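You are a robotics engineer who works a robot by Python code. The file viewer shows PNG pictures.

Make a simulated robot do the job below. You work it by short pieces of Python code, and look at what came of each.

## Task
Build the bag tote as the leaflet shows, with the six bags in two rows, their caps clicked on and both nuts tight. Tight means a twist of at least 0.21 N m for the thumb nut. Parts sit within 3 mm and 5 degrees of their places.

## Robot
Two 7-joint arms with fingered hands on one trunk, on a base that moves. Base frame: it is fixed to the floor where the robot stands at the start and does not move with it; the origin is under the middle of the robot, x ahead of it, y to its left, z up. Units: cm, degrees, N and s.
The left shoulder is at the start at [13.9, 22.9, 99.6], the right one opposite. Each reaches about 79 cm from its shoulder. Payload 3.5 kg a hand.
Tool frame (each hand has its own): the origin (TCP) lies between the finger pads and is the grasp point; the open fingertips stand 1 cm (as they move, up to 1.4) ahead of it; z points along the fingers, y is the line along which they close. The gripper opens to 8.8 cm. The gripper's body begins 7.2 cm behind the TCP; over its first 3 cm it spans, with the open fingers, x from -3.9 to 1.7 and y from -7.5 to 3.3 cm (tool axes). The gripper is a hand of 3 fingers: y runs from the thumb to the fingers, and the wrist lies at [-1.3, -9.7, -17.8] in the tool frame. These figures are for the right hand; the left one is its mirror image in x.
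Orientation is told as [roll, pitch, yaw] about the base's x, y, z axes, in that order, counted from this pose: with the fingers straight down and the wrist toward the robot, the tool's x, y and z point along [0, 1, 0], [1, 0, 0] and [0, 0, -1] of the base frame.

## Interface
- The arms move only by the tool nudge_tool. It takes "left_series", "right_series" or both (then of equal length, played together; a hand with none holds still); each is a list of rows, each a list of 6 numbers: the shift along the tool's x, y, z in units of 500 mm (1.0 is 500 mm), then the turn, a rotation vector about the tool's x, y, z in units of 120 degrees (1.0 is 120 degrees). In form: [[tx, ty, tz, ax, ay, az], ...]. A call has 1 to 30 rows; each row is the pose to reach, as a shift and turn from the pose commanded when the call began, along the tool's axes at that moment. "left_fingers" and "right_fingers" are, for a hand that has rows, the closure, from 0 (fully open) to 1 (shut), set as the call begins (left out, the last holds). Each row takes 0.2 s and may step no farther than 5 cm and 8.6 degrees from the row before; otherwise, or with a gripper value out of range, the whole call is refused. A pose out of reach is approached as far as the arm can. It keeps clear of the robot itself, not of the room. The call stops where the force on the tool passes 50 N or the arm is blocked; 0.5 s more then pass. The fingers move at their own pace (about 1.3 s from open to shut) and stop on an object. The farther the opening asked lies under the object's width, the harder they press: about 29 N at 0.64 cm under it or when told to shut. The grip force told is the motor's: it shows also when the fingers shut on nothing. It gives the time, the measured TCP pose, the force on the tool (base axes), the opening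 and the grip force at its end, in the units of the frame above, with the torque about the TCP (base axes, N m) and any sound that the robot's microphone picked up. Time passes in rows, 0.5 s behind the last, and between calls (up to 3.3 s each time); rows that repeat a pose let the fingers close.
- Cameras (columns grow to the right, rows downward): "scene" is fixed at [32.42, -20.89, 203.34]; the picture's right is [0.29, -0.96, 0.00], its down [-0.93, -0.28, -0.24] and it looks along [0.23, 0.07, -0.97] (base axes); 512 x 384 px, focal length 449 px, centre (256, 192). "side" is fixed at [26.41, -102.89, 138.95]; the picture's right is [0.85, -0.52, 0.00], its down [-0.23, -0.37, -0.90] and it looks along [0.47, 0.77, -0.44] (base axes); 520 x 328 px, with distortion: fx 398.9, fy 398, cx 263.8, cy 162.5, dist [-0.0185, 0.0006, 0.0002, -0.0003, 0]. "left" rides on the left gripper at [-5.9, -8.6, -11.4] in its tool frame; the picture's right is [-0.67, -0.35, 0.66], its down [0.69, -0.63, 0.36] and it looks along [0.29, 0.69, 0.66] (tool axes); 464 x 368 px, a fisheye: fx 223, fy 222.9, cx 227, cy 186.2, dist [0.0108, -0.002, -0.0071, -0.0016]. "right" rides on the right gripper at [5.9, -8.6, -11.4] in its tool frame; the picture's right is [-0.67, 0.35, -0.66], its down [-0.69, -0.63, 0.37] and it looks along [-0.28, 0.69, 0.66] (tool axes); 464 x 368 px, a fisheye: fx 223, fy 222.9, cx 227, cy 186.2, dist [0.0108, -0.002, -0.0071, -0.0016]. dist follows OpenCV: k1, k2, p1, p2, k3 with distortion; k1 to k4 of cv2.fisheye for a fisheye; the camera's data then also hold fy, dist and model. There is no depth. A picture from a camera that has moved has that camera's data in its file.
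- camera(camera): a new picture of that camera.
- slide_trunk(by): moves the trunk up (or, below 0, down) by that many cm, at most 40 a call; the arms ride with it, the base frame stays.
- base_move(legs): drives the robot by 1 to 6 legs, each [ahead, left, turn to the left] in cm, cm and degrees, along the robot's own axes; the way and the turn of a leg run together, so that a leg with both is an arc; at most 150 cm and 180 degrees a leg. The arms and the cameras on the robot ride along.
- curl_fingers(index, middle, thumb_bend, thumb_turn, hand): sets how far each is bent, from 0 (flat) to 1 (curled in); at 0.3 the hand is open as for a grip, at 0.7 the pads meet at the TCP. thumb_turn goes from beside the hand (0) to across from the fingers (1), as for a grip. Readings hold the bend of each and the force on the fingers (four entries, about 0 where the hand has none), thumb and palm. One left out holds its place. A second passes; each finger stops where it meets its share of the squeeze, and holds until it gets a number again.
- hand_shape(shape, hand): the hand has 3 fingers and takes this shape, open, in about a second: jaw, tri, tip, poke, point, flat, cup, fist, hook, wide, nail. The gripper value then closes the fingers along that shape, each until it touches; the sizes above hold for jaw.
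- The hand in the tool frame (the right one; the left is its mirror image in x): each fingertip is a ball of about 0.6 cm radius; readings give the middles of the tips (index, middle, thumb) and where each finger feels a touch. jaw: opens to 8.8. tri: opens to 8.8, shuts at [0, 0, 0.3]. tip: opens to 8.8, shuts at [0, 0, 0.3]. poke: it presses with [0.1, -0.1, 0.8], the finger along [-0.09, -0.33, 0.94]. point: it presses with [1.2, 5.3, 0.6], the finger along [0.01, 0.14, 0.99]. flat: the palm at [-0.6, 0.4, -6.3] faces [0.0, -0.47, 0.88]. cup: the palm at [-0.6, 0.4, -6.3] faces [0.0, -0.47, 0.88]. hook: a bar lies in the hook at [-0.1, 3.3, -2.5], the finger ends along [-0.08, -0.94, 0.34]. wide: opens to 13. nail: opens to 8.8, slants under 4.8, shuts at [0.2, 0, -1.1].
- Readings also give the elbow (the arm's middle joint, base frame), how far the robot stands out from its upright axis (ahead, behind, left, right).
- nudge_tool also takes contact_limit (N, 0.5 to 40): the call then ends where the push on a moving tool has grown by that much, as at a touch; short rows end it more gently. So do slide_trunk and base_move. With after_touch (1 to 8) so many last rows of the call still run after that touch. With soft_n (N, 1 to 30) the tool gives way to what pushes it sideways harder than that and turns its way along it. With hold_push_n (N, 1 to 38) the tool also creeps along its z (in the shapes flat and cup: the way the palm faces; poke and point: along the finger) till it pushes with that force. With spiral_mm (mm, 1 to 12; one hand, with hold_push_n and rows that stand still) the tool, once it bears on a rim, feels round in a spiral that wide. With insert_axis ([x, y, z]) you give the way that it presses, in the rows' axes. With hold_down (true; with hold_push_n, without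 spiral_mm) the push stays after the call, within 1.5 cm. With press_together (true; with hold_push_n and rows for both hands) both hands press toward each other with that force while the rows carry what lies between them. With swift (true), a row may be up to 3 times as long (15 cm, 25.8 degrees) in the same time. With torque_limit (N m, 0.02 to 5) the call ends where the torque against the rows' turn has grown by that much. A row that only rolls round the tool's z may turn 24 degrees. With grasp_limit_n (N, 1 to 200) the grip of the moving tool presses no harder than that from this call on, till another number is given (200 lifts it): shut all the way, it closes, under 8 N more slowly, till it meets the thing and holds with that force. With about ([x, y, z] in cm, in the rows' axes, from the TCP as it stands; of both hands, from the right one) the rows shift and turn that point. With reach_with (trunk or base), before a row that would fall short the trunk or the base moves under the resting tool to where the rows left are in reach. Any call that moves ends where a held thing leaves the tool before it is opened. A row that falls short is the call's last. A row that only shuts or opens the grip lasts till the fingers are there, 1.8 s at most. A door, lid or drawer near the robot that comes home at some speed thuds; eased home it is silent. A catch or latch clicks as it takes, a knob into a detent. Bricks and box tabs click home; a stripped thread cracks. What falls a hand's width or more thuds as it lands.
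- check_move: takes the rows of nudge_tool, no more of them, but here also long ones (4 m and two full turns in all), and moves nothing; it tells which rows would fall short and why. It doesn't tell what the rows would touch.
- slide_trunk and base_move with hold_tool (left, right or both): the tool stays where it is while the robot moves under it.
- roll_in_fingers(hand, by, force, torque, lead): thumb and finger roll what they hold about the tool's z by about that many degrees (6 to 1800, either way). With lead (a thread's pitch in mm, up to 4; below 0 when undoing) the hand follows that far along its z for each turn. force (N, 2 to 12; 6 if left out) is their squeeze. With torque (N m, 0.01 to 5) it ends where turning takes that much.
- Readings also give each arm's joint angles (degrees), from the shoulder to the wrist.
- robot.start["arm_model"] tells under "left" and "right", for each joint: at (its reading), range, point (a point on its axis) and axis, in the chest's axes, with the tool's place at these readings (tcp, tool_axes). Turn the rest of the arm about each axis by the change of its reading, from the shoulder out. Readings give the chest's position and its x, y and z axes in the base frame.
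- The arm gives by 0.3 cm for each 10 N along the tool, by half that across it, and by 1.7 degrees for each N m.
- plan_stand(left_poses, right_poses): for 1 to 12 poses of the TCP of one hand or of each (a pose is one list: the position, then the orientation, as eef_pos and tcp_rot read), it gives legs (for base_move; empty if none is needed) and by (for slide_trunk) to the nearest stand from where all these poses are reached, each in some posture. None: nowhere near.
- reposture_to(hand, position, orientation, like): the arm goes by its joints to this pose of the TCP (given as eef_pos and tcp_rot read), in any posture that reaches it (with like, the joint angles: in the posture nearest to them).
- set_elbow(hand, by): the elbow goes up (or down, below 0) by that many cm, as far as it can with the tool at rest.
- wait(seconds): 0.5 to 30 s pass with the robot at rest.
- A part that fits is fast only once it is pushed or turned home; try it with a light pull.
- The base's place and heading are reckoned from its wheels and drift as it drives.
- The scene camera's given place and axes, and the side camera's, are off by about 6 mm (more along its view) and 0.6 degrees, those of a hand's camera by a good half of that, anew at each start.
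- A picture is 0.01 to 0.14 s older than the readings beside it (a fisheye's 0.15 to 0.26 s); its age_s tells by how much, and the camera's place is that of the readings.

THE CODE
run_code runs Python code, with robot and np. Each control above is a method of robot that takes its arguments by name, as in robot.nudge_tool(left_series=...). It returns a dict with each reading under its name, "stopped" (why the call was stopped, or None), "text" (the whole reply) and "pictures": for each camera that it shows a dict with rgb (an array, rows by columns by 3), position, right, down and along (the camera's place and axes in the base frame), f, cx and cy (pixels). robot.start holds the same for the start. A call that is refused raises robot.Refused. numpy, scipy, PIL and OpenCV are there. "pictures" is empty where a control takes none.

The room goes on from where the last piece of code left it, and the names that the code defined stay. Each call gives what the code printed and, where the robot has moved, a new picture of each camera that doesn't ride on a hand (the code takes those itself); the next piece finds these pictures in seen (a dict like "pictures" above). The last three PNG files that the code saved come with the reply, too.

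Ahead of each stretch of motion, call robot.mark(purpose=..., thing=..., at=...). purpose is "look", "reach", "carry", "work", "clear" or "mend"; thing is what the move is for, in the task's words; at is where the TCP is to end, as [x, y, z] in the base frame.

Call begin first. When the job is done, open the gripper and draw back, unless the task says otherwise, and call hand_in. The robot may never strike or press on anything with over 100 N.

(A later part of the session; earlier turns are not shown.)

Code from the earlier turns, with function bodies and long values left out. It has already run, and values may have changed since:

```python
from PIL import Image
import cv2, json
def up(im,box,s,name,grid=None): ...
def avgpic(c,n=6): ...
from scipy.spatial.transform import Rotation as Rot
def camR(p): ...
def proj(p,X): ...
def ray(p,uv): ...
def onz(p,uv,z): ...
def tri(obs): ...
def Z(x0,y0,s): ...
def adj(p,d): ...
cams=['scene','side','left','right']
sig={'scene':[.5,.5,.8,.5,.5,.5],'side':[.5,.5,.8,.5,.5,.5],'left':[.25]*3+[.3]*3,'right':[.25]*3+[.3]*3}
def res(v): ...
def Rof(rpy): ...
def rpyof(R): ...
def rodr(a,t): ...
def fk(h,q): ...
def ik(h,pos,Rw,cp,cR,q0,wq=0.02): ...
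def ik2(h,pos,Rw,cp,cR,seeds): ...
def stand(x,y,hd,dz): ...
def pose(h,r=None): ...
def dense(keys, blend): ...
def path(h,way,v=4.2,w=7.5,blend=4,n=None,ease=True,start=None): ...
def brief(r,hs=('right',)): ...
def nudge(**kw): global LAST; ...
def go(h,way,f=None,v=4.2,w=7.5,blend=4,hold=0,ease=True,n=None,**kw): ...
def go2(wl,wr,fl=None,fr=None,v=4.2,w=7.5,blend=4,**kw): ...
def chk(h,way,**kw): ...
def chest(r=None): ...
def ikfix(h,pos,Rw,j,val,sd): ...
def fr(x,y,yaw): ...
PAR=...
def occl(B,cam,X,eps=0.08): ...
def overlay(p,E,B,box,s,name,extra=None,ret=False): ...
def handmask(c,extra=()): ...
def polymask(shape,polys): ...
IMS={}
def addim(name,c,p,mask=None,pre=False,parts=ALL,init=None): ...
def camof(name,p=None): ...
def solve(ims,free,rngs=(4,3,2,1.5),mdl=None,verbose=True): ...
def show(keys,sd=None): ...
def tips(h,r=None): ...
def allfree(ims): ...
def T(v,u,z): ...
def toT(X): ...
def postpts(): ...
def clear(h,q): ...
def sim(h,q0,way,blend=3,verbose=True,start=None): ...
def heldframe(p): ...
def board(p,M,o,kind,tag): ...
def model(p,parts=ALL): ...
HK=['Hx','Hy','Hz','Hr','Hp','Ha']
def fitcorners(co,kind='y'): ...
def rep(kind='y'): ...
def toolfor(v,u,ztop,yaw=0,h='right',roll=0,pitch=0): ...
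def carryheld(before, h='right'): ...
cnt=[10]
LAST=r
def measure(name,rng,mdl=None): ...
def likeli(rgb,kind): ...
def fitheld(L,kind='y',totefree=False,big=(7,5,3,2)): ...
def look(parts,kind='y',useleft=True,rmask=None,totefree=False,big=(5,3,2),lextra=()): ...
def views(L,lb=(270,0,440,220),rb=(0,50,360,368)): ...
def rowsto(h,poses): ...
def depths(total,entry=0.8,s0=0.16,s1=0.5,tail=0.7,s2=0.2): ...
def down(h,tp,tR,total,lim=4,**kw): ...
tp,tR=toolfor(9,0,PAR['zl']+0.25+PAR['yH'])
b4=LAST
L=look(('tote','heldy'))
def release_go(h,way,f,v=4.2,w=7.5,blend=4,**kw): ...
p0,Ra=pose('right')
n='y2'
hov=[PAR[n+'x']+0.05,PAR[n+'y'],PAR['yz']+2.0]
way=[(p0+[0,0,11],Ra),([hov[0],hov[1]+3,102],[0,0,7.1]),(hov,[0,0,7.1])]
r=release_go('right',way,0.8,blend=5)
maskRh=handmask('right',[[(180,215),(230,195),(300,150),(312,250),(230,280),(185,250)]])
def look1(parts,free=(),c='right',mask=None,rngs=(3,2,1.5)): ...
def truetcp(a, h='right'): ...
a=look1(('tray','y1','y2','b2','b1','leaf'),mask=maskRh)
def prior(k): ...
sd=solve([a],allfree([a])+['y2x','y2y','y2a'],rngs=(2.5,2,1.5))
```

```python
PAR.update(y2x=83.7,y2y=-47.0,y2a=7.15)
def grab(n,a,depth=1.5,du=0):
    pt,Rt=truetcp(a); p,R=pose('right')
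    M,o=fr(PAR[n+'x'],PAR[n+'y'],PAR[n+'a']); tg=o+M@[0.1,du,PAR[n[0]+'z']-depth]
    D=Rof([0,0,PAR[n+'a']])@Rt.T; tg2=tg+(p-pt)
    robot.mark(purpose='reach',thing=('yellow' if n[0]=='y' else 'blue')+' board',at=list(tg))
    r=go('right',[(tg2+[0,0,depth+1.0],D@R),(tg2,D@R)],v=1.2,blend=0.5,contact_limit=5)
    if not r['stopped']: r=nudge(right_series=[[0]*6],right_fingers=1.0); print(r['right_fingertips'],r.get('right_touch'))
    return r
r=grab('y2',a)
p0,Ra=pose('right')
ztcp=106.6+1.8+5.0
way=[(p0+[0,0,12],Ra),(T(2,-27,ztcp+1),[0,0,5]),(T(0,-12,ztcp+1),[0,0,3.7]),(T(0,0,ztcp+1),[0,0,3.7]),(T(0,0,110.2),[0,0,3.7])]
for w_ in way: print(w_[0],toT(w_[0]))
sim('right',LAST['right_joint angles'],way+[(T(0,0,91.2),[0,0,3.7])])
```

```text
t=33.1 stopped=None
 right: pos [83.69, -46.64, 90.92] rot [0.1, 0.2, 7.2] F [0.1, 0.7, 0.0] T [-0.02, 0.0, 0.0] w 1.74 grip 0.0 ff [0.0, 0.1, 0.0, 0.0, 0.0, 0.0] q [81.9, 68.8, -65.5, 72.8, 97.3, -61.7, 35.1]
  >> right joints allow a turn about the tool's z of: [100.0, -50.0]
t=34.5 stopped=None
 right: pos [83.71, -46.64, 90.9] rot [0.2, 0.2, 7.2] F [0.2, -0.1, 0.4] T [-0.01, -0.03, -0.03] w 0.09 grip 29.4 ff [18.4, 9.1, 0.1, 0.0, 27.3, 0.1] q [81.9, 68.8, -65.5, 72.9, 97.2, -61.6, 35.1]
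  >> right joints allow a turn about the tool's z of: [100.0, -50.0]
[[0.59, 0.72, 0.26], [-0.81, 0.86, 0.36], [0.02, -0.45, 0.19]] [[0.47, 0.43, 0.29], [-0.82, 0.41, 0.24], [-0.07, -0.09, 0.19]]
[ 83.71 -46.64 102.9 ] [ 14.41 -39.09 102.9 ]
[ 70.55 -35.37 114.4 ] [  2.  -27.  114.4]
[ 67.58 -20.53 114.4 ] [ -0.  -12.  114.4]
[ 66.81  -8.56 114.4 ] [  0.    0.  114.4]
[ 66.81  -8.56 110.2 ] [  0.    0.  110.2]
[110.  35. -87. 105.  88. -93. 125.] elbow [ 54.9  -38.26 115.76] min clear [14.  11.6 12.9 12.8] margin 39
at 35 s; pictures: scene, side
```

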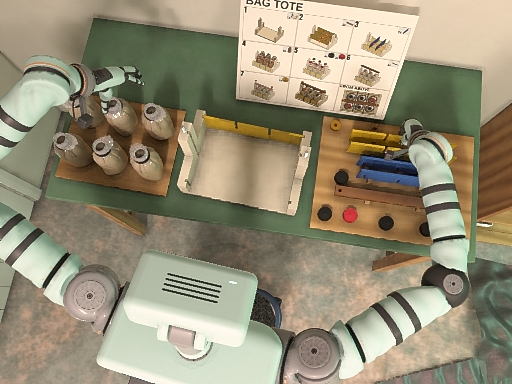

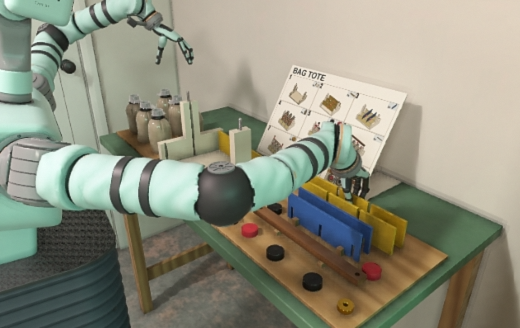

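```python
def initheld(pitch=2,depth=1.5):
    p,R=pose('right'); M=R@np.array([[0,1,0],[1,0,0],[0,0,-1.]]); e=Rot.from_matrix(M).as_euler('xyz',degrees=True)
    PAR.update(zip(HK,[*(p+R@[0,0,-depth]),e[0],e[1]+pitch,e[2]]))
way=[(p0+[0,0,12],Ra),(T(7,-21,114),[0,0,5]),(T(0,0,113.2),[0,0,3.7])]
robot.mark(purpose='carry',thing='second yellow board to the middle grooves',at=list(way[-1][0]))
r=go('right',way,blend=5,v=4.0); print(r['right_elbow'],r['right_fingertips'],r.get('right_touch'))
initheld()
L=look(('tote','in0','heldy'),big=(10,7,5,3,2)); rep(); views(L,lb=(240,0,440,220))
```

```text
t=38.9 stopped=None
 right: pos [66.77, -8.44, 113.29] rot [-0.2, -0.1, 3.9] F [-0.3, 0.2, -0.7] T [0.0, -0.01, -0.01] w 0.02 grip 29.4 ff [18.1, 9.0, 0.0, 0.0, 27.1, 0.0] q [130.5, 40.2, -78.0, 92.4, 118.3, -103.5, 110.2]
  >> right joints allow a turn about the tool's z of: [60.0, -120.0]
[50.16, -38.38, 128.04] [[0.59, 0.72, 0.26], [-0.81, 0.86, 0.36], [0.13, -0.54, 0.29]] [[0.5, 0.45, 0.28], [-0.73, 0.42, 0.37], [0.11, -0.25, 0.19]]
{'r16': (90, 0.33), 'l16': (39, 0.43)}
Hx=66.83, Hy=-8.44, Hz=114.83, Hr=-2.56, Hp=4.21, Ha=3.41
{'r16': (395, 0.17), 'l16': (378, 0.15)}
Hx=66.91±0.03, Hy=-8.43±0.02, Hz=114.74±0.03, Hr=-1.94±0.10, Hp=3.46±0.17, Ha=4.05±0.08, tx=66.81, ty=-8.56, tyaw=3.70
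r16 [-0.12 -0.08  0.05  0.07 -0.    0.07]
l16 [ 0.01 -0.06 -0.05 -0.1   0.07 -0.02]
bottom L [ -0.4   13.5  107.79]
bottom R [ -0.17 -13.71 108.71]
top L [ -0.    13.72 114.28]
top R [  0.22 -13.49 115.2 ]
in tool [-0.01  0.14 -1.45] axes [[0.003, 0.998, 0.062], [1.0, -0.005, 0.03], [0.03, 0.062, -0.998]]
at 39 s; pictures: scene, side, v.png
```

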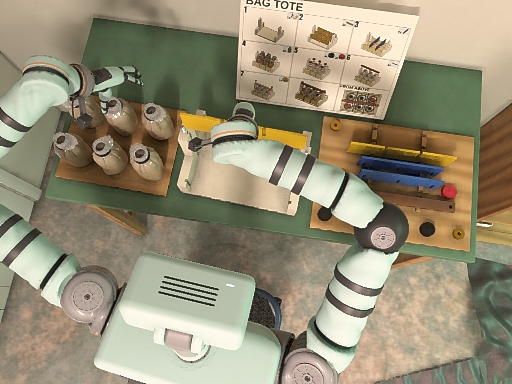

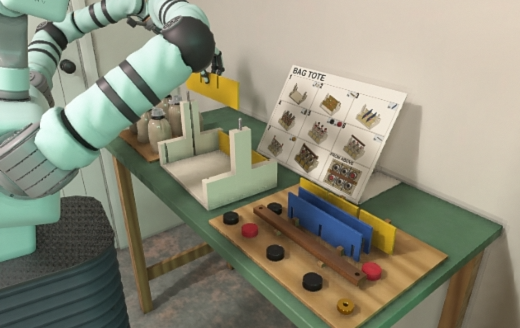

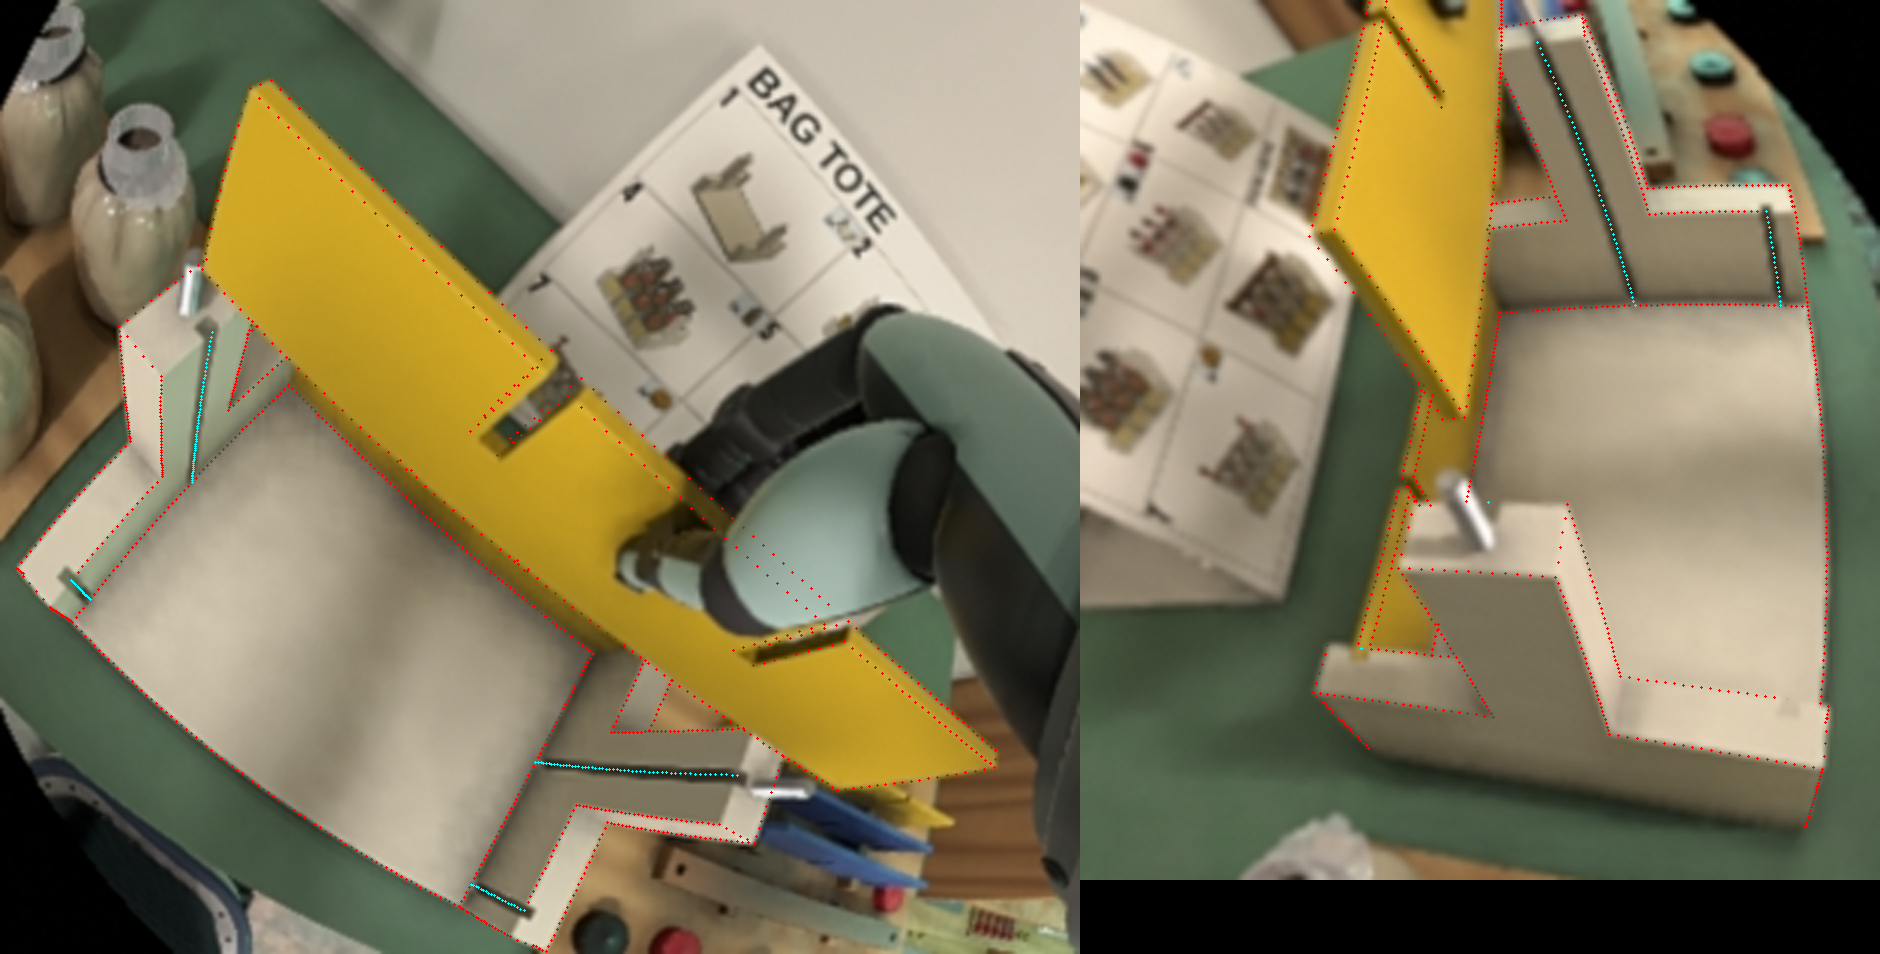

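```python
E,B=model(PAR,IMS[L[0]]['parts'])
overlay(camof(L[0]),E,B,(40,60,350,330),4,'a.png')
addim('sd16','side',avgpic('side',3),np.zeros((328,520),bool),parts=('tote','heldy')); addim('sc16','scene',avgpic('scene',3),np.zeros((384,512),bool),parts=('tote','heldy'))
overlay(camof('sd16'),E,B,(175,55,260,140),10,'b.png')
overlay(camof('sc16'),E,B,(170,100,320,170),9,'c.png')
```

```text
at 39 s; pictures: a.png, b.png, c.png
```

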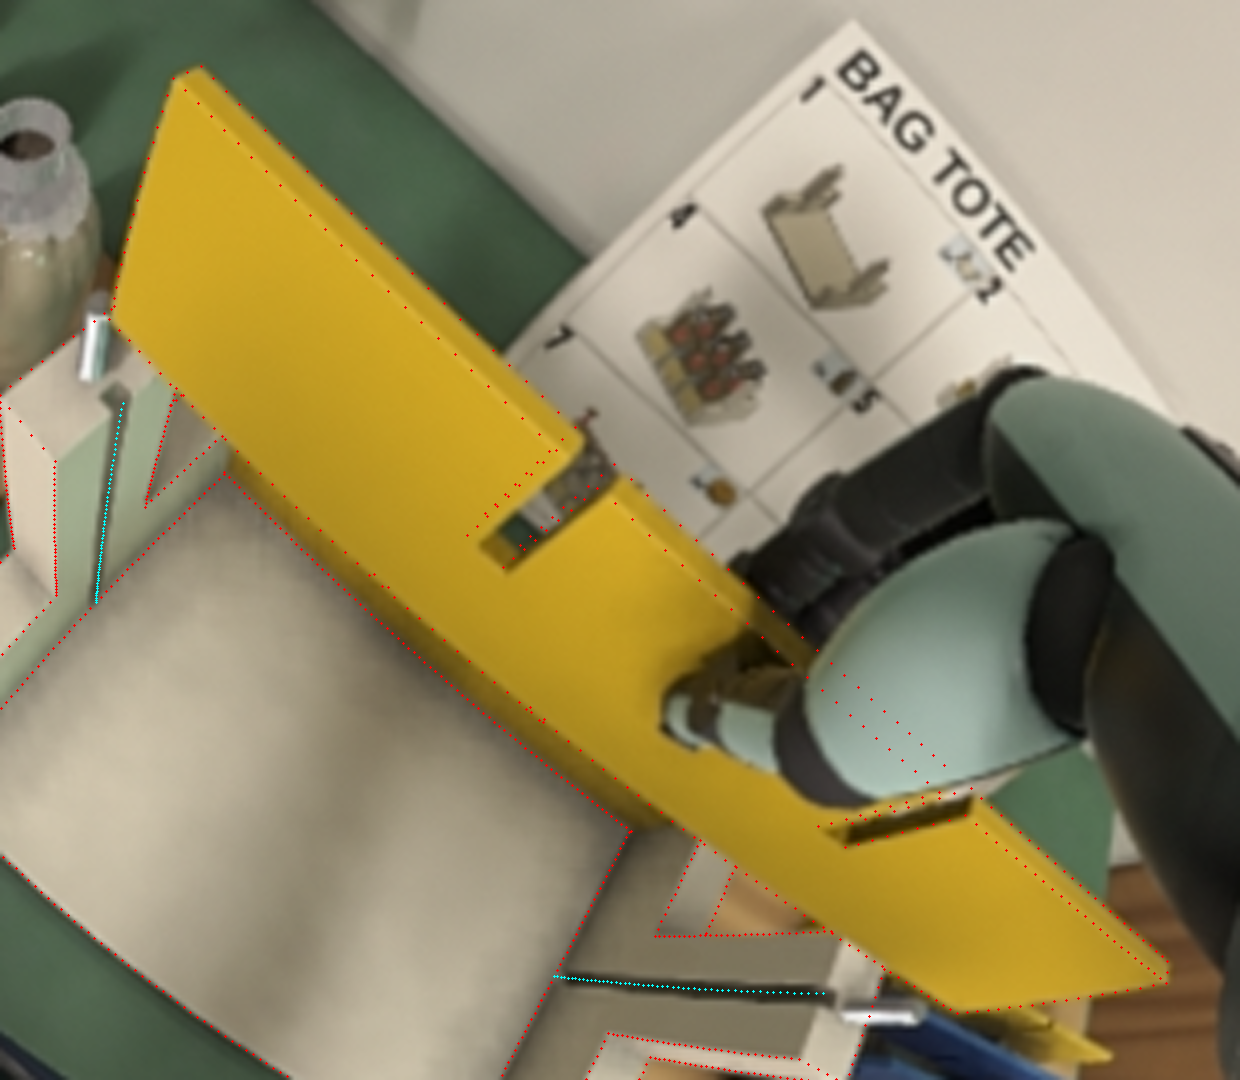

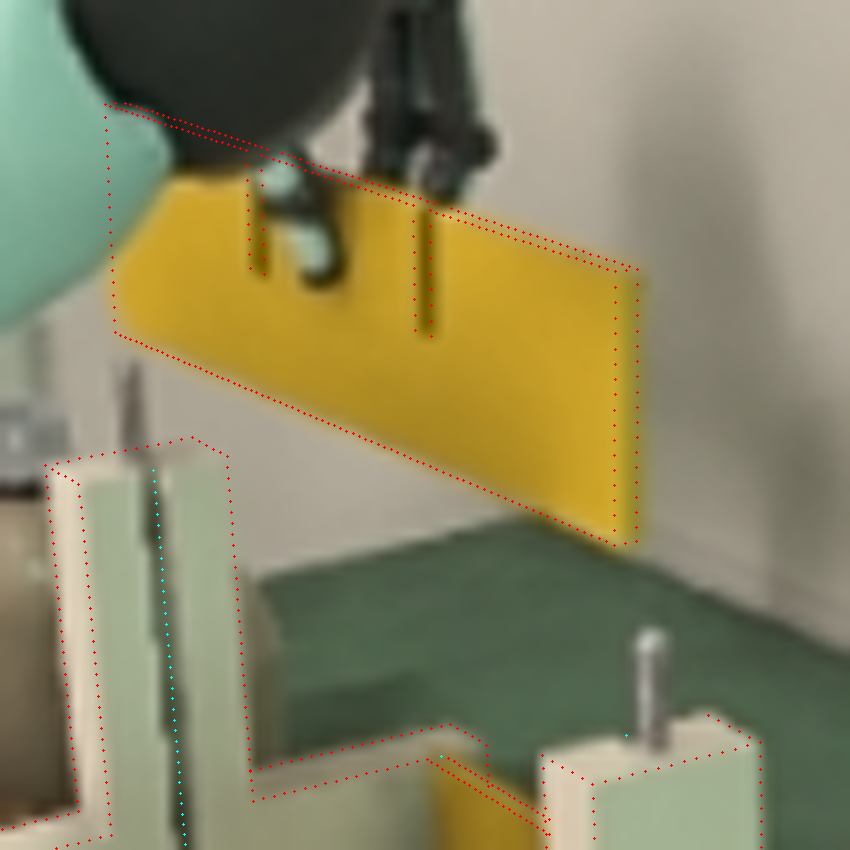

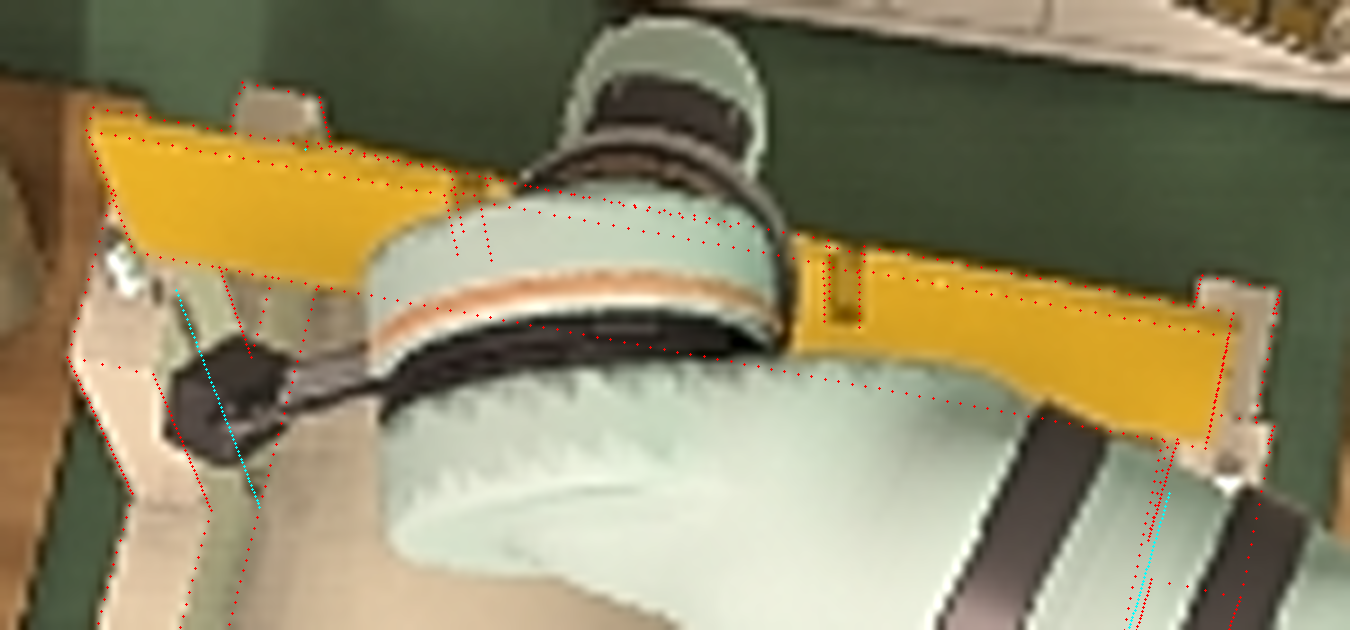

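```python
IMS['sd16']['mask']=polymask((328,520),[[(0,0),(226,0),(226,75),(212,72),(210,86),(200,86),(198,74),(192,75),(184,82),(150,125),(0,250)]])
IMS['sc16']['mask']=polymask((384,512),[[(0,0),(172,60),(172,384),(0,384)],[(186,138),(208,136),(212,124),(228,118),(232,98),(256,98),(259,138),(280,140),(380,195),(380,384),(300,384),(320,205),(212,165),(186,153)]])
L4=L+['sd16','sc16']; sv=dict(PAR)
PAR['Hy']-=0.2; PAR['ysw']=0.36
sd=solve(L4,HK+allfree(L)+['ysw','ys','yL','yH','yt'],rngs=(3,2,1.5,1.5)); show(HK+['ysw','ys','yL','yH','yt'],sd); rep()
for n in L: print(n,np.array([PAR[f'{n}_{i}'] for i in range(6)]))
views(L,lb=(240,0,440,220))
```

```text
{'r16': (415, 0.14), 'l16': (380, 0.13), 'sd16': (237, 0.15), 'sc16': (150, 0.14)}
Hx=66.90±0.02, Hy=-8.51±0.03, Hz=114.82±0.03, Hr=-1.80±0.09, Hp=3.12±0.24, Ha=4.25±0.08, ysw=0.42±0.01, ys=4.35±0.04, yL=13.71±0.03, yH=6.69±0.04, yt=0.25±0.01
bottom L [ -0.42  13.53 107.72]
bottom R [ -0.11 -13.87 108.58]
top L [ -0.06  13.75 114.39]
top R [  0.25 -13.66 115.25]
in tool [-0.08  0.13 -1.53] axes [[0.006, 0.998, 0.056], [1.0, -0.008, 0.028], [0.028, 0.056, -0.998]]
r16 [-0.14 -0.11  0.05  0.04  0.01  0.03]
l16 [ 0.01 -0.07 -0.05 -0.11  0.09 -0.01]
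at 39 s; pictures: v.png
```

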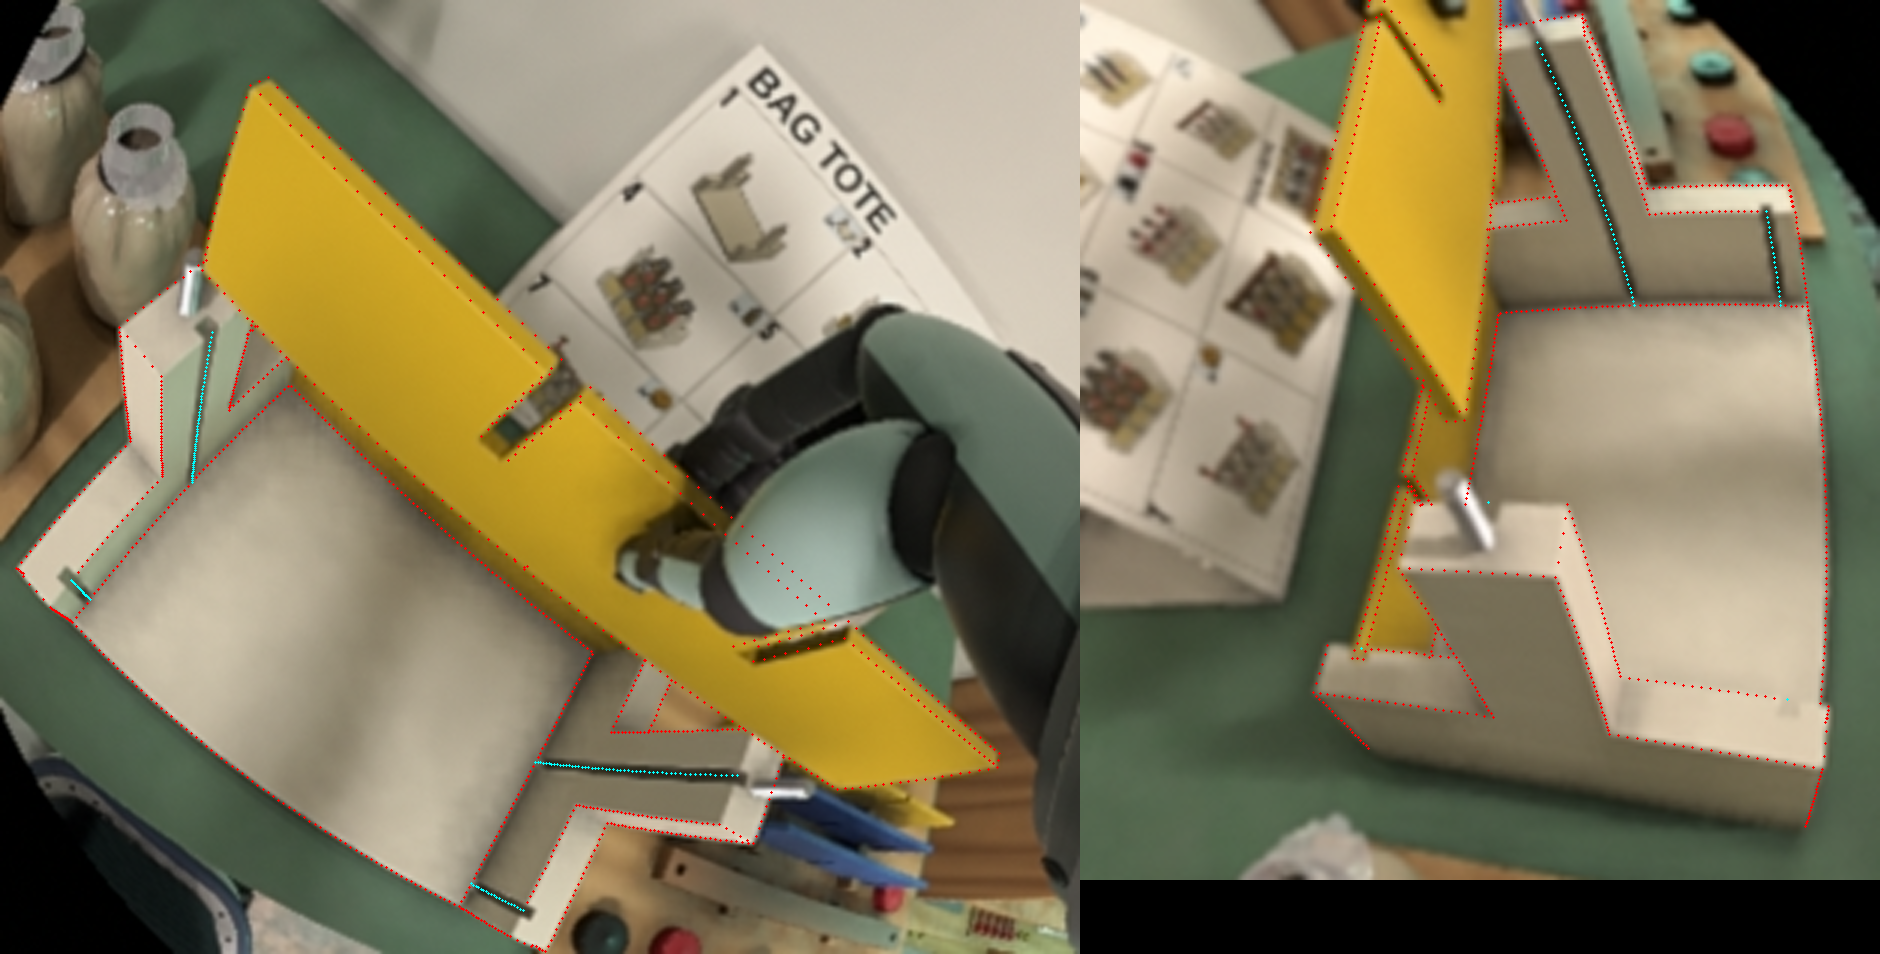

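```python
def unwarp(name,org,ax,ay,rx,ry,s):
    q=camof(name) if isinstance(name,str) else name
    xs=np.arange(rx[0],rx[1],1/s); ys=np.arange(ry[1],ry[0],-1/s)
    X=org+xs[None,:,None]*np.array(ax)+ys[:,None,None]*np.array(ay)
    uv=proj(q,X.reshape(-1,3)).reshape(len(ys),len(xs),2).astype(np.float32)
    return cv2.remap(q['rgb'],uv[...,0],uv[...,1],cv2.INTER_CUBIC)
out=[]
for nm in ['r3','r4','sc']:
    M,o=fr(sv['y2x'],sv['y2y'],7.13); im=unwarp(nm,o+[0,0,PAR['yz']],-M[:,1],M[:,0],(-15,15),(-4.5,4.5),45)
    for x in [-13.65,-4.5,0,4.5,13.65]: cv2.line(im,(int((x+15)*45),0),(int((x+15)*45),im.shape[0]),(0,255,255),1)
    out.append(im)
Image.fromarray(np.vstack(out)).save('a.png')
```

```text
at 39 s; pictures: a.png
```

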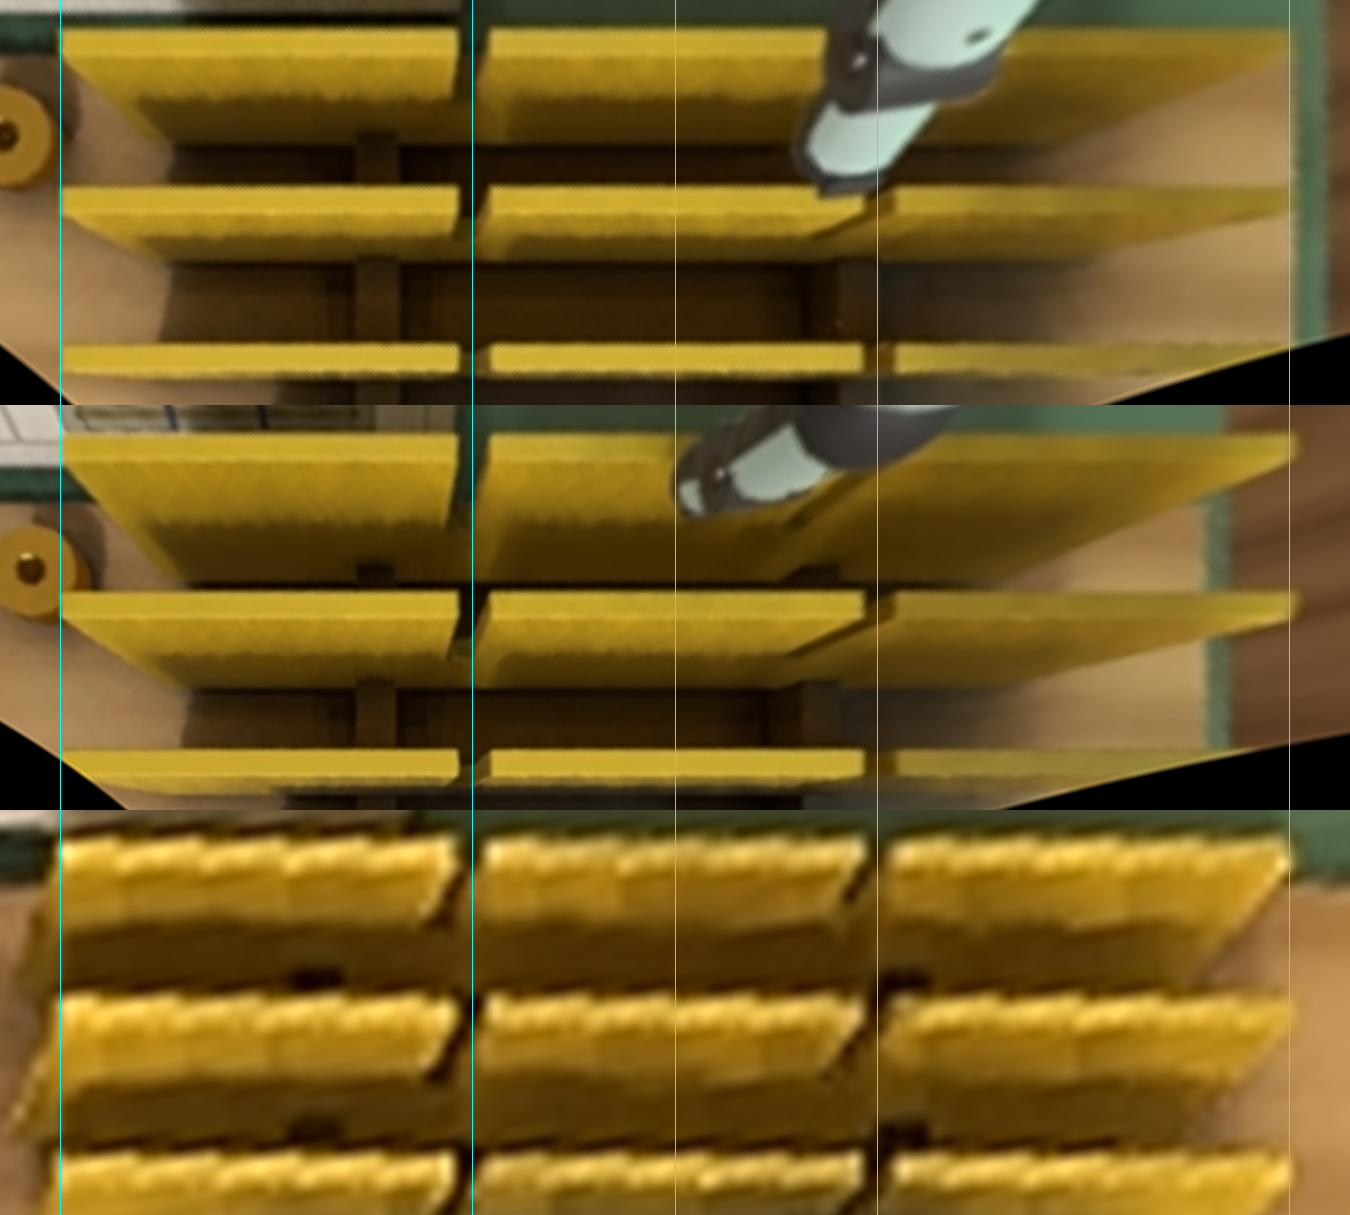

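```python
PAR.update(ys=4.5,ysw=0.355,yt=0.29,yL=13.7,yH=6.6)
PAR['Hy']-=0.1
sd=solve(L4,HK+allfree(L)+['yH'],rngs=(3,2,1.5,1.5)); show(HK+['yH'],sd); rep()
for n in L: print(n,np.array([PAR[f'{n}_{i}'] for i in range(6)]))
def faceview(L,kind='y',s=40):
    M,o=heldframe(PAR); out=[]; Lh=PAR[kind+'L']; H=PAR['yH']
    for nm in L:
        q=camof(nm); sg=np.sign((q['position']-o)@M[:,0])
        im=unwarp(nm,o+sg*PAR['yt']*M[:,0],-M[:,1],M[:,2],(-Lh-1.5,Lh+1.5),(-H-1.2,1.2),s)
        sl=[-4.5,4.5] if kind=='y' else [-9,0,9]
        for x in [-Lh,Lh]+[a+b*PAR['ysw'] for a in sl for b in(1,-1)]:
            im[::6,int((x+Lh+1.5)*s)]=(0,255,255)
        for y in (0,H): im[int((y+1.2)*s),::6]=(0,255,255)
        out.append(im)
    Image.fromarray(np.vstack(out)).save('f.png')
faceview(L4)
```

```text
{'r16': (409, 0.17), 'l16': (379, 0.15), 'sd16': (238, 0.14), 'sc16': (151, 0.14)}
Hx=66.91±0.02, Hy=-8.53±0.02, Hz=114.77±0.03, Hr=-1.70±0.08, Hp=3.06±0.24, Ha=4.33±0.06, yH=6.61±0.04
bottom L [ -0.41  13.52 107.76]
bottom R [ -0.07 -13.87 108.58]
top L [ -0.06  13.72 114.36]
top R [  0.28 -13.67 115.17]
in tool [-0.1   0.14 -1.48] axes [[0.008, 0.998, 0.055], [1.0, -0.009, 0.026], [0.027, 0.055, -0.998]]
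r16 [-0.19 -0.15  0.06 -0.04  0.08  0.  ]
l16 [ 0.02 -0.07 -0.09 -0.11  0.03  0.01]
at 39 s; pictures: f.png
```

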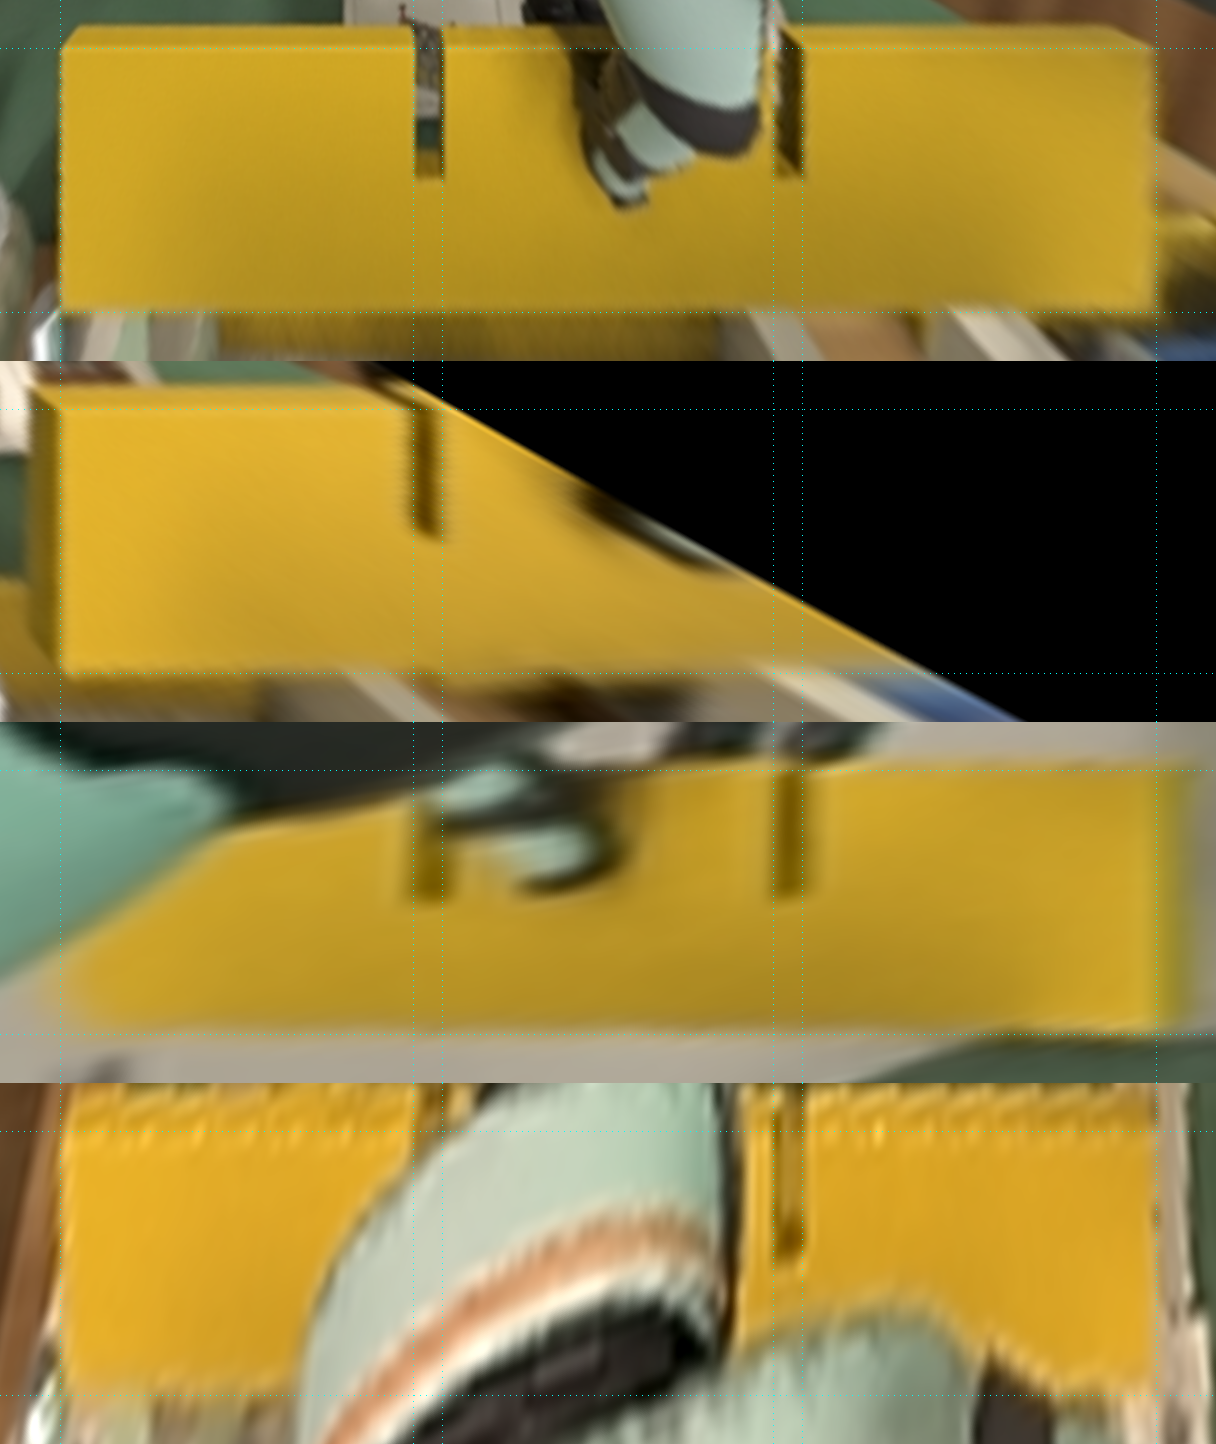

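```python
PAR['yH']=6.58; PAR['zf']=86.03
t1,tR=toolfor(0,0,107.1+PAR['yH']); t2,tR=toolfor(0,0,PAR['zp']+0.35+PAR['yH']); print(t2,rpyof(tR))
robot.mark(purpose='carry',thing='second yellow board into the middle grooves',at=list(t2))
b4=LAST; r=go('right',[(t1,tR),(t2,tR)],v=1.0,w=2.5,blend=0.4); carryheld(b4); print(r['right_fingertips'])
L=look(('tote','in0','heldy')); rep(); views(L,lb=(240,0,440,220))
```

```text
[ 66.74  -8.42 109.08] [ 1.53 -3.14  3.18]
t=40.7 stopped=None
 right: pos [66.77, -8.43, 109.14] rot [1.6, -3.1, 2.9] F [0.3, 0.4, -0.2] T [-0.01, 0.04, 0.02] w 0.02 grip 29.7 ff [18.3, 8.9, 0.0, 0.1, 27.1, 0.0] q [126.7, 41.4, -79.9, 100.7, 108.8, -98.8, 117.0]
  >> right joints allow a turn about the tool's z of: [70.0, -130.0]
[[0.59, 0.72, 0.26], [-0.83, 0.62, 0.3], [0.13, -0.54, 0.29]]
{'r17': (106, 0.18), 'l17': (42, 0.5)}
Hx=66.95, Hy=-8.88, Hz=110.35, Hr=0.45, Hp=-0.44, Ha=3.06
{'r17': (420, 0.19), 'l17': (338, 0.17)}
Hx=66.88±0.02, Hy=-8.76±0.02, Hz=110.53±0.03, Hr=0.13±0.10, Hp=0.32±0.18, Ha=2.96±0.07, tx=66.81, ty=-8.56, tyaw=3.70
r17 [ 0.05 -0.14 -0.18 -0.21 -0.17 -0.13]
l17 [ 0.08 -0.01 -0.05 -0.03 -0.01 -0.05]
bottom L [  0.2   13.5  103.98]
bottom R [ -0.15 -13.89 103.91]
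top L [  0.24  13.49 110.56]
top R [ -0.12 -13.91 110.49]
in tool [-0.3   0.17 -1.39] axes [[-0.001, 0.998, 0.06], [1.0, -0.001, 0.026], [0.026, 0.06, -0.998]]
at 41 s; pictures: scene, side, v.png
```

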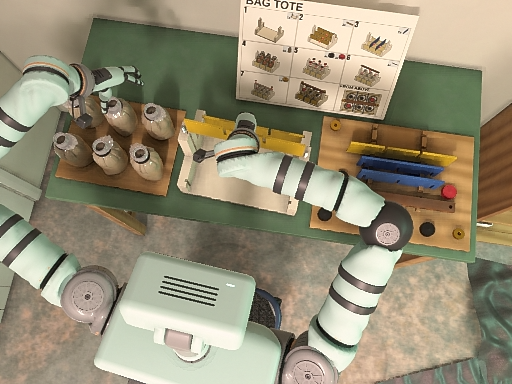

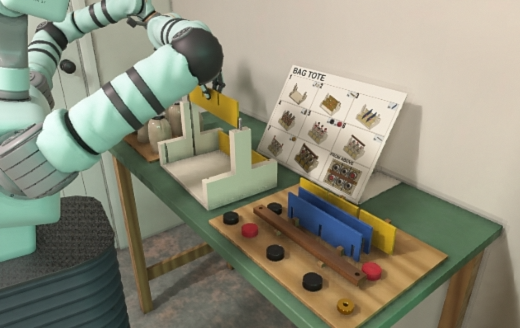

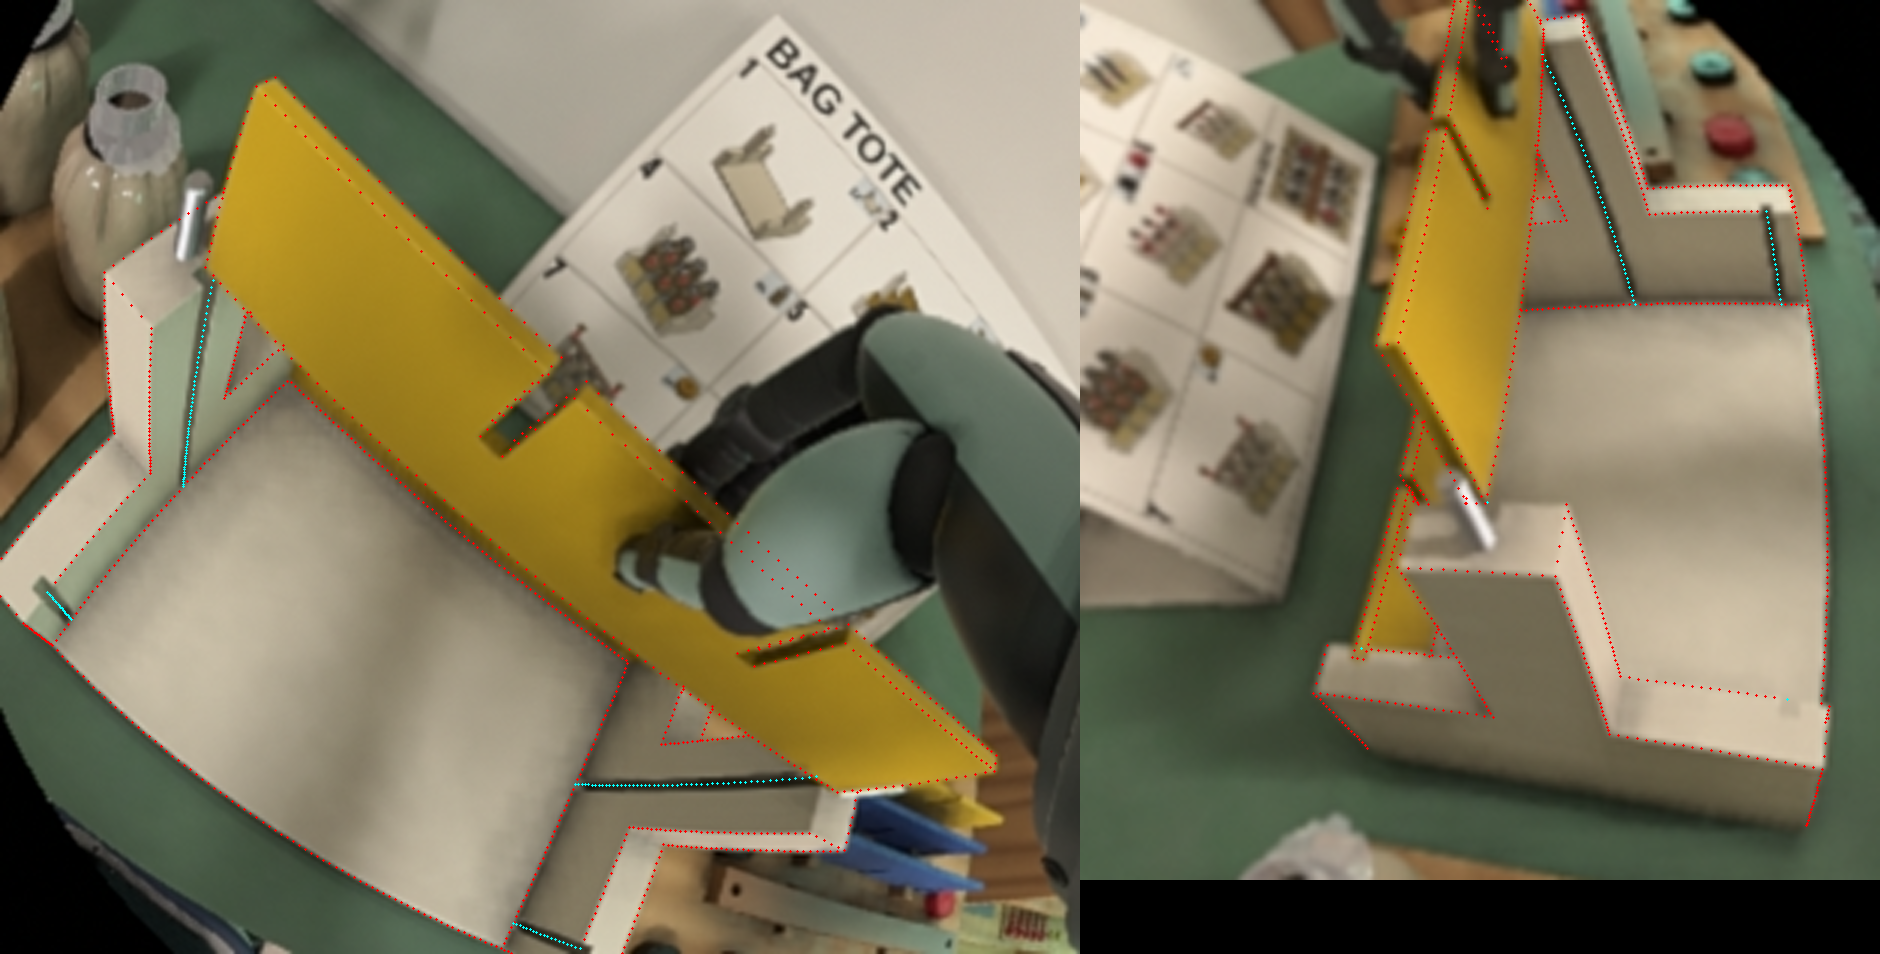

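```python
tp,tR=toolfor(0,0,PAR['zp']+0.3+PAR['yH']); tot=PAR['zp']+0.3-PAR['zf']+0.3
robot.mark(purpose='work',thing='slide the second yellow board down the middle grooves',at=list(tp-[0,0,tot-0.3]))
b4=LAST; r=down('right',tp,tR,tot,s1=0.95,tail=0.9); carryheld(b4); rep(); print(r['right_elbow'],clear('right',r['right_joint angles']))
def raw(L=('right','left'),name='v.png'):
    Image.fromarray(np.hstack([cv2.resize(avgpic(c,2)['rgb'],None,fx=2,fy=2,interpolation=cv2.INTER_CUBIC) for c in L])).save(name)
raw()
```

```text
t=49.3 stopped=stopped in row 25 (right hand): the force on the tool changed by as much as was asked; the commanded pose now lies on the row's line, as far along as the tool got
 right: pos [66.67, -8.1, 91.83] rot [1.5, -3.1, 3.5] F [3.6, -0.6, -1.3] T [-0.01, 0.03, 0.01] w 0.02 grip 29.3 ff [20.0, 9.5, 0.1, 0.0, 26.2, 0.0] q [110.5, 35.0, -89.4, 107.7, 83.7, -91.1, 128.7]
  >> right joints allow a turn about the tool's z of: [60.0, -170.0] | stopped in row 25 (right hand): the force on the tool changed by as much as was asked; the commanded pose now lies on the row's line, as far along as the tool got
bottom L [-0.02 13.83 86.64]
bottom R [ -0.09 -13.57  86.63]
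top L [ 0.02 13.83 93.22]
top R [ -0.05 -13.57  93.21]
in tool [-0.3   0.17 -1.39] axes [[-0.001, 0.998, 0.06], [1.0, -0.001, 0.026], [0.026, 0.06, -0.998]]
[54.66, -38.27, 117.39] [14.9 12.4 13.1 13.1]
at 49 s; pictures: scene, side, v.png
```

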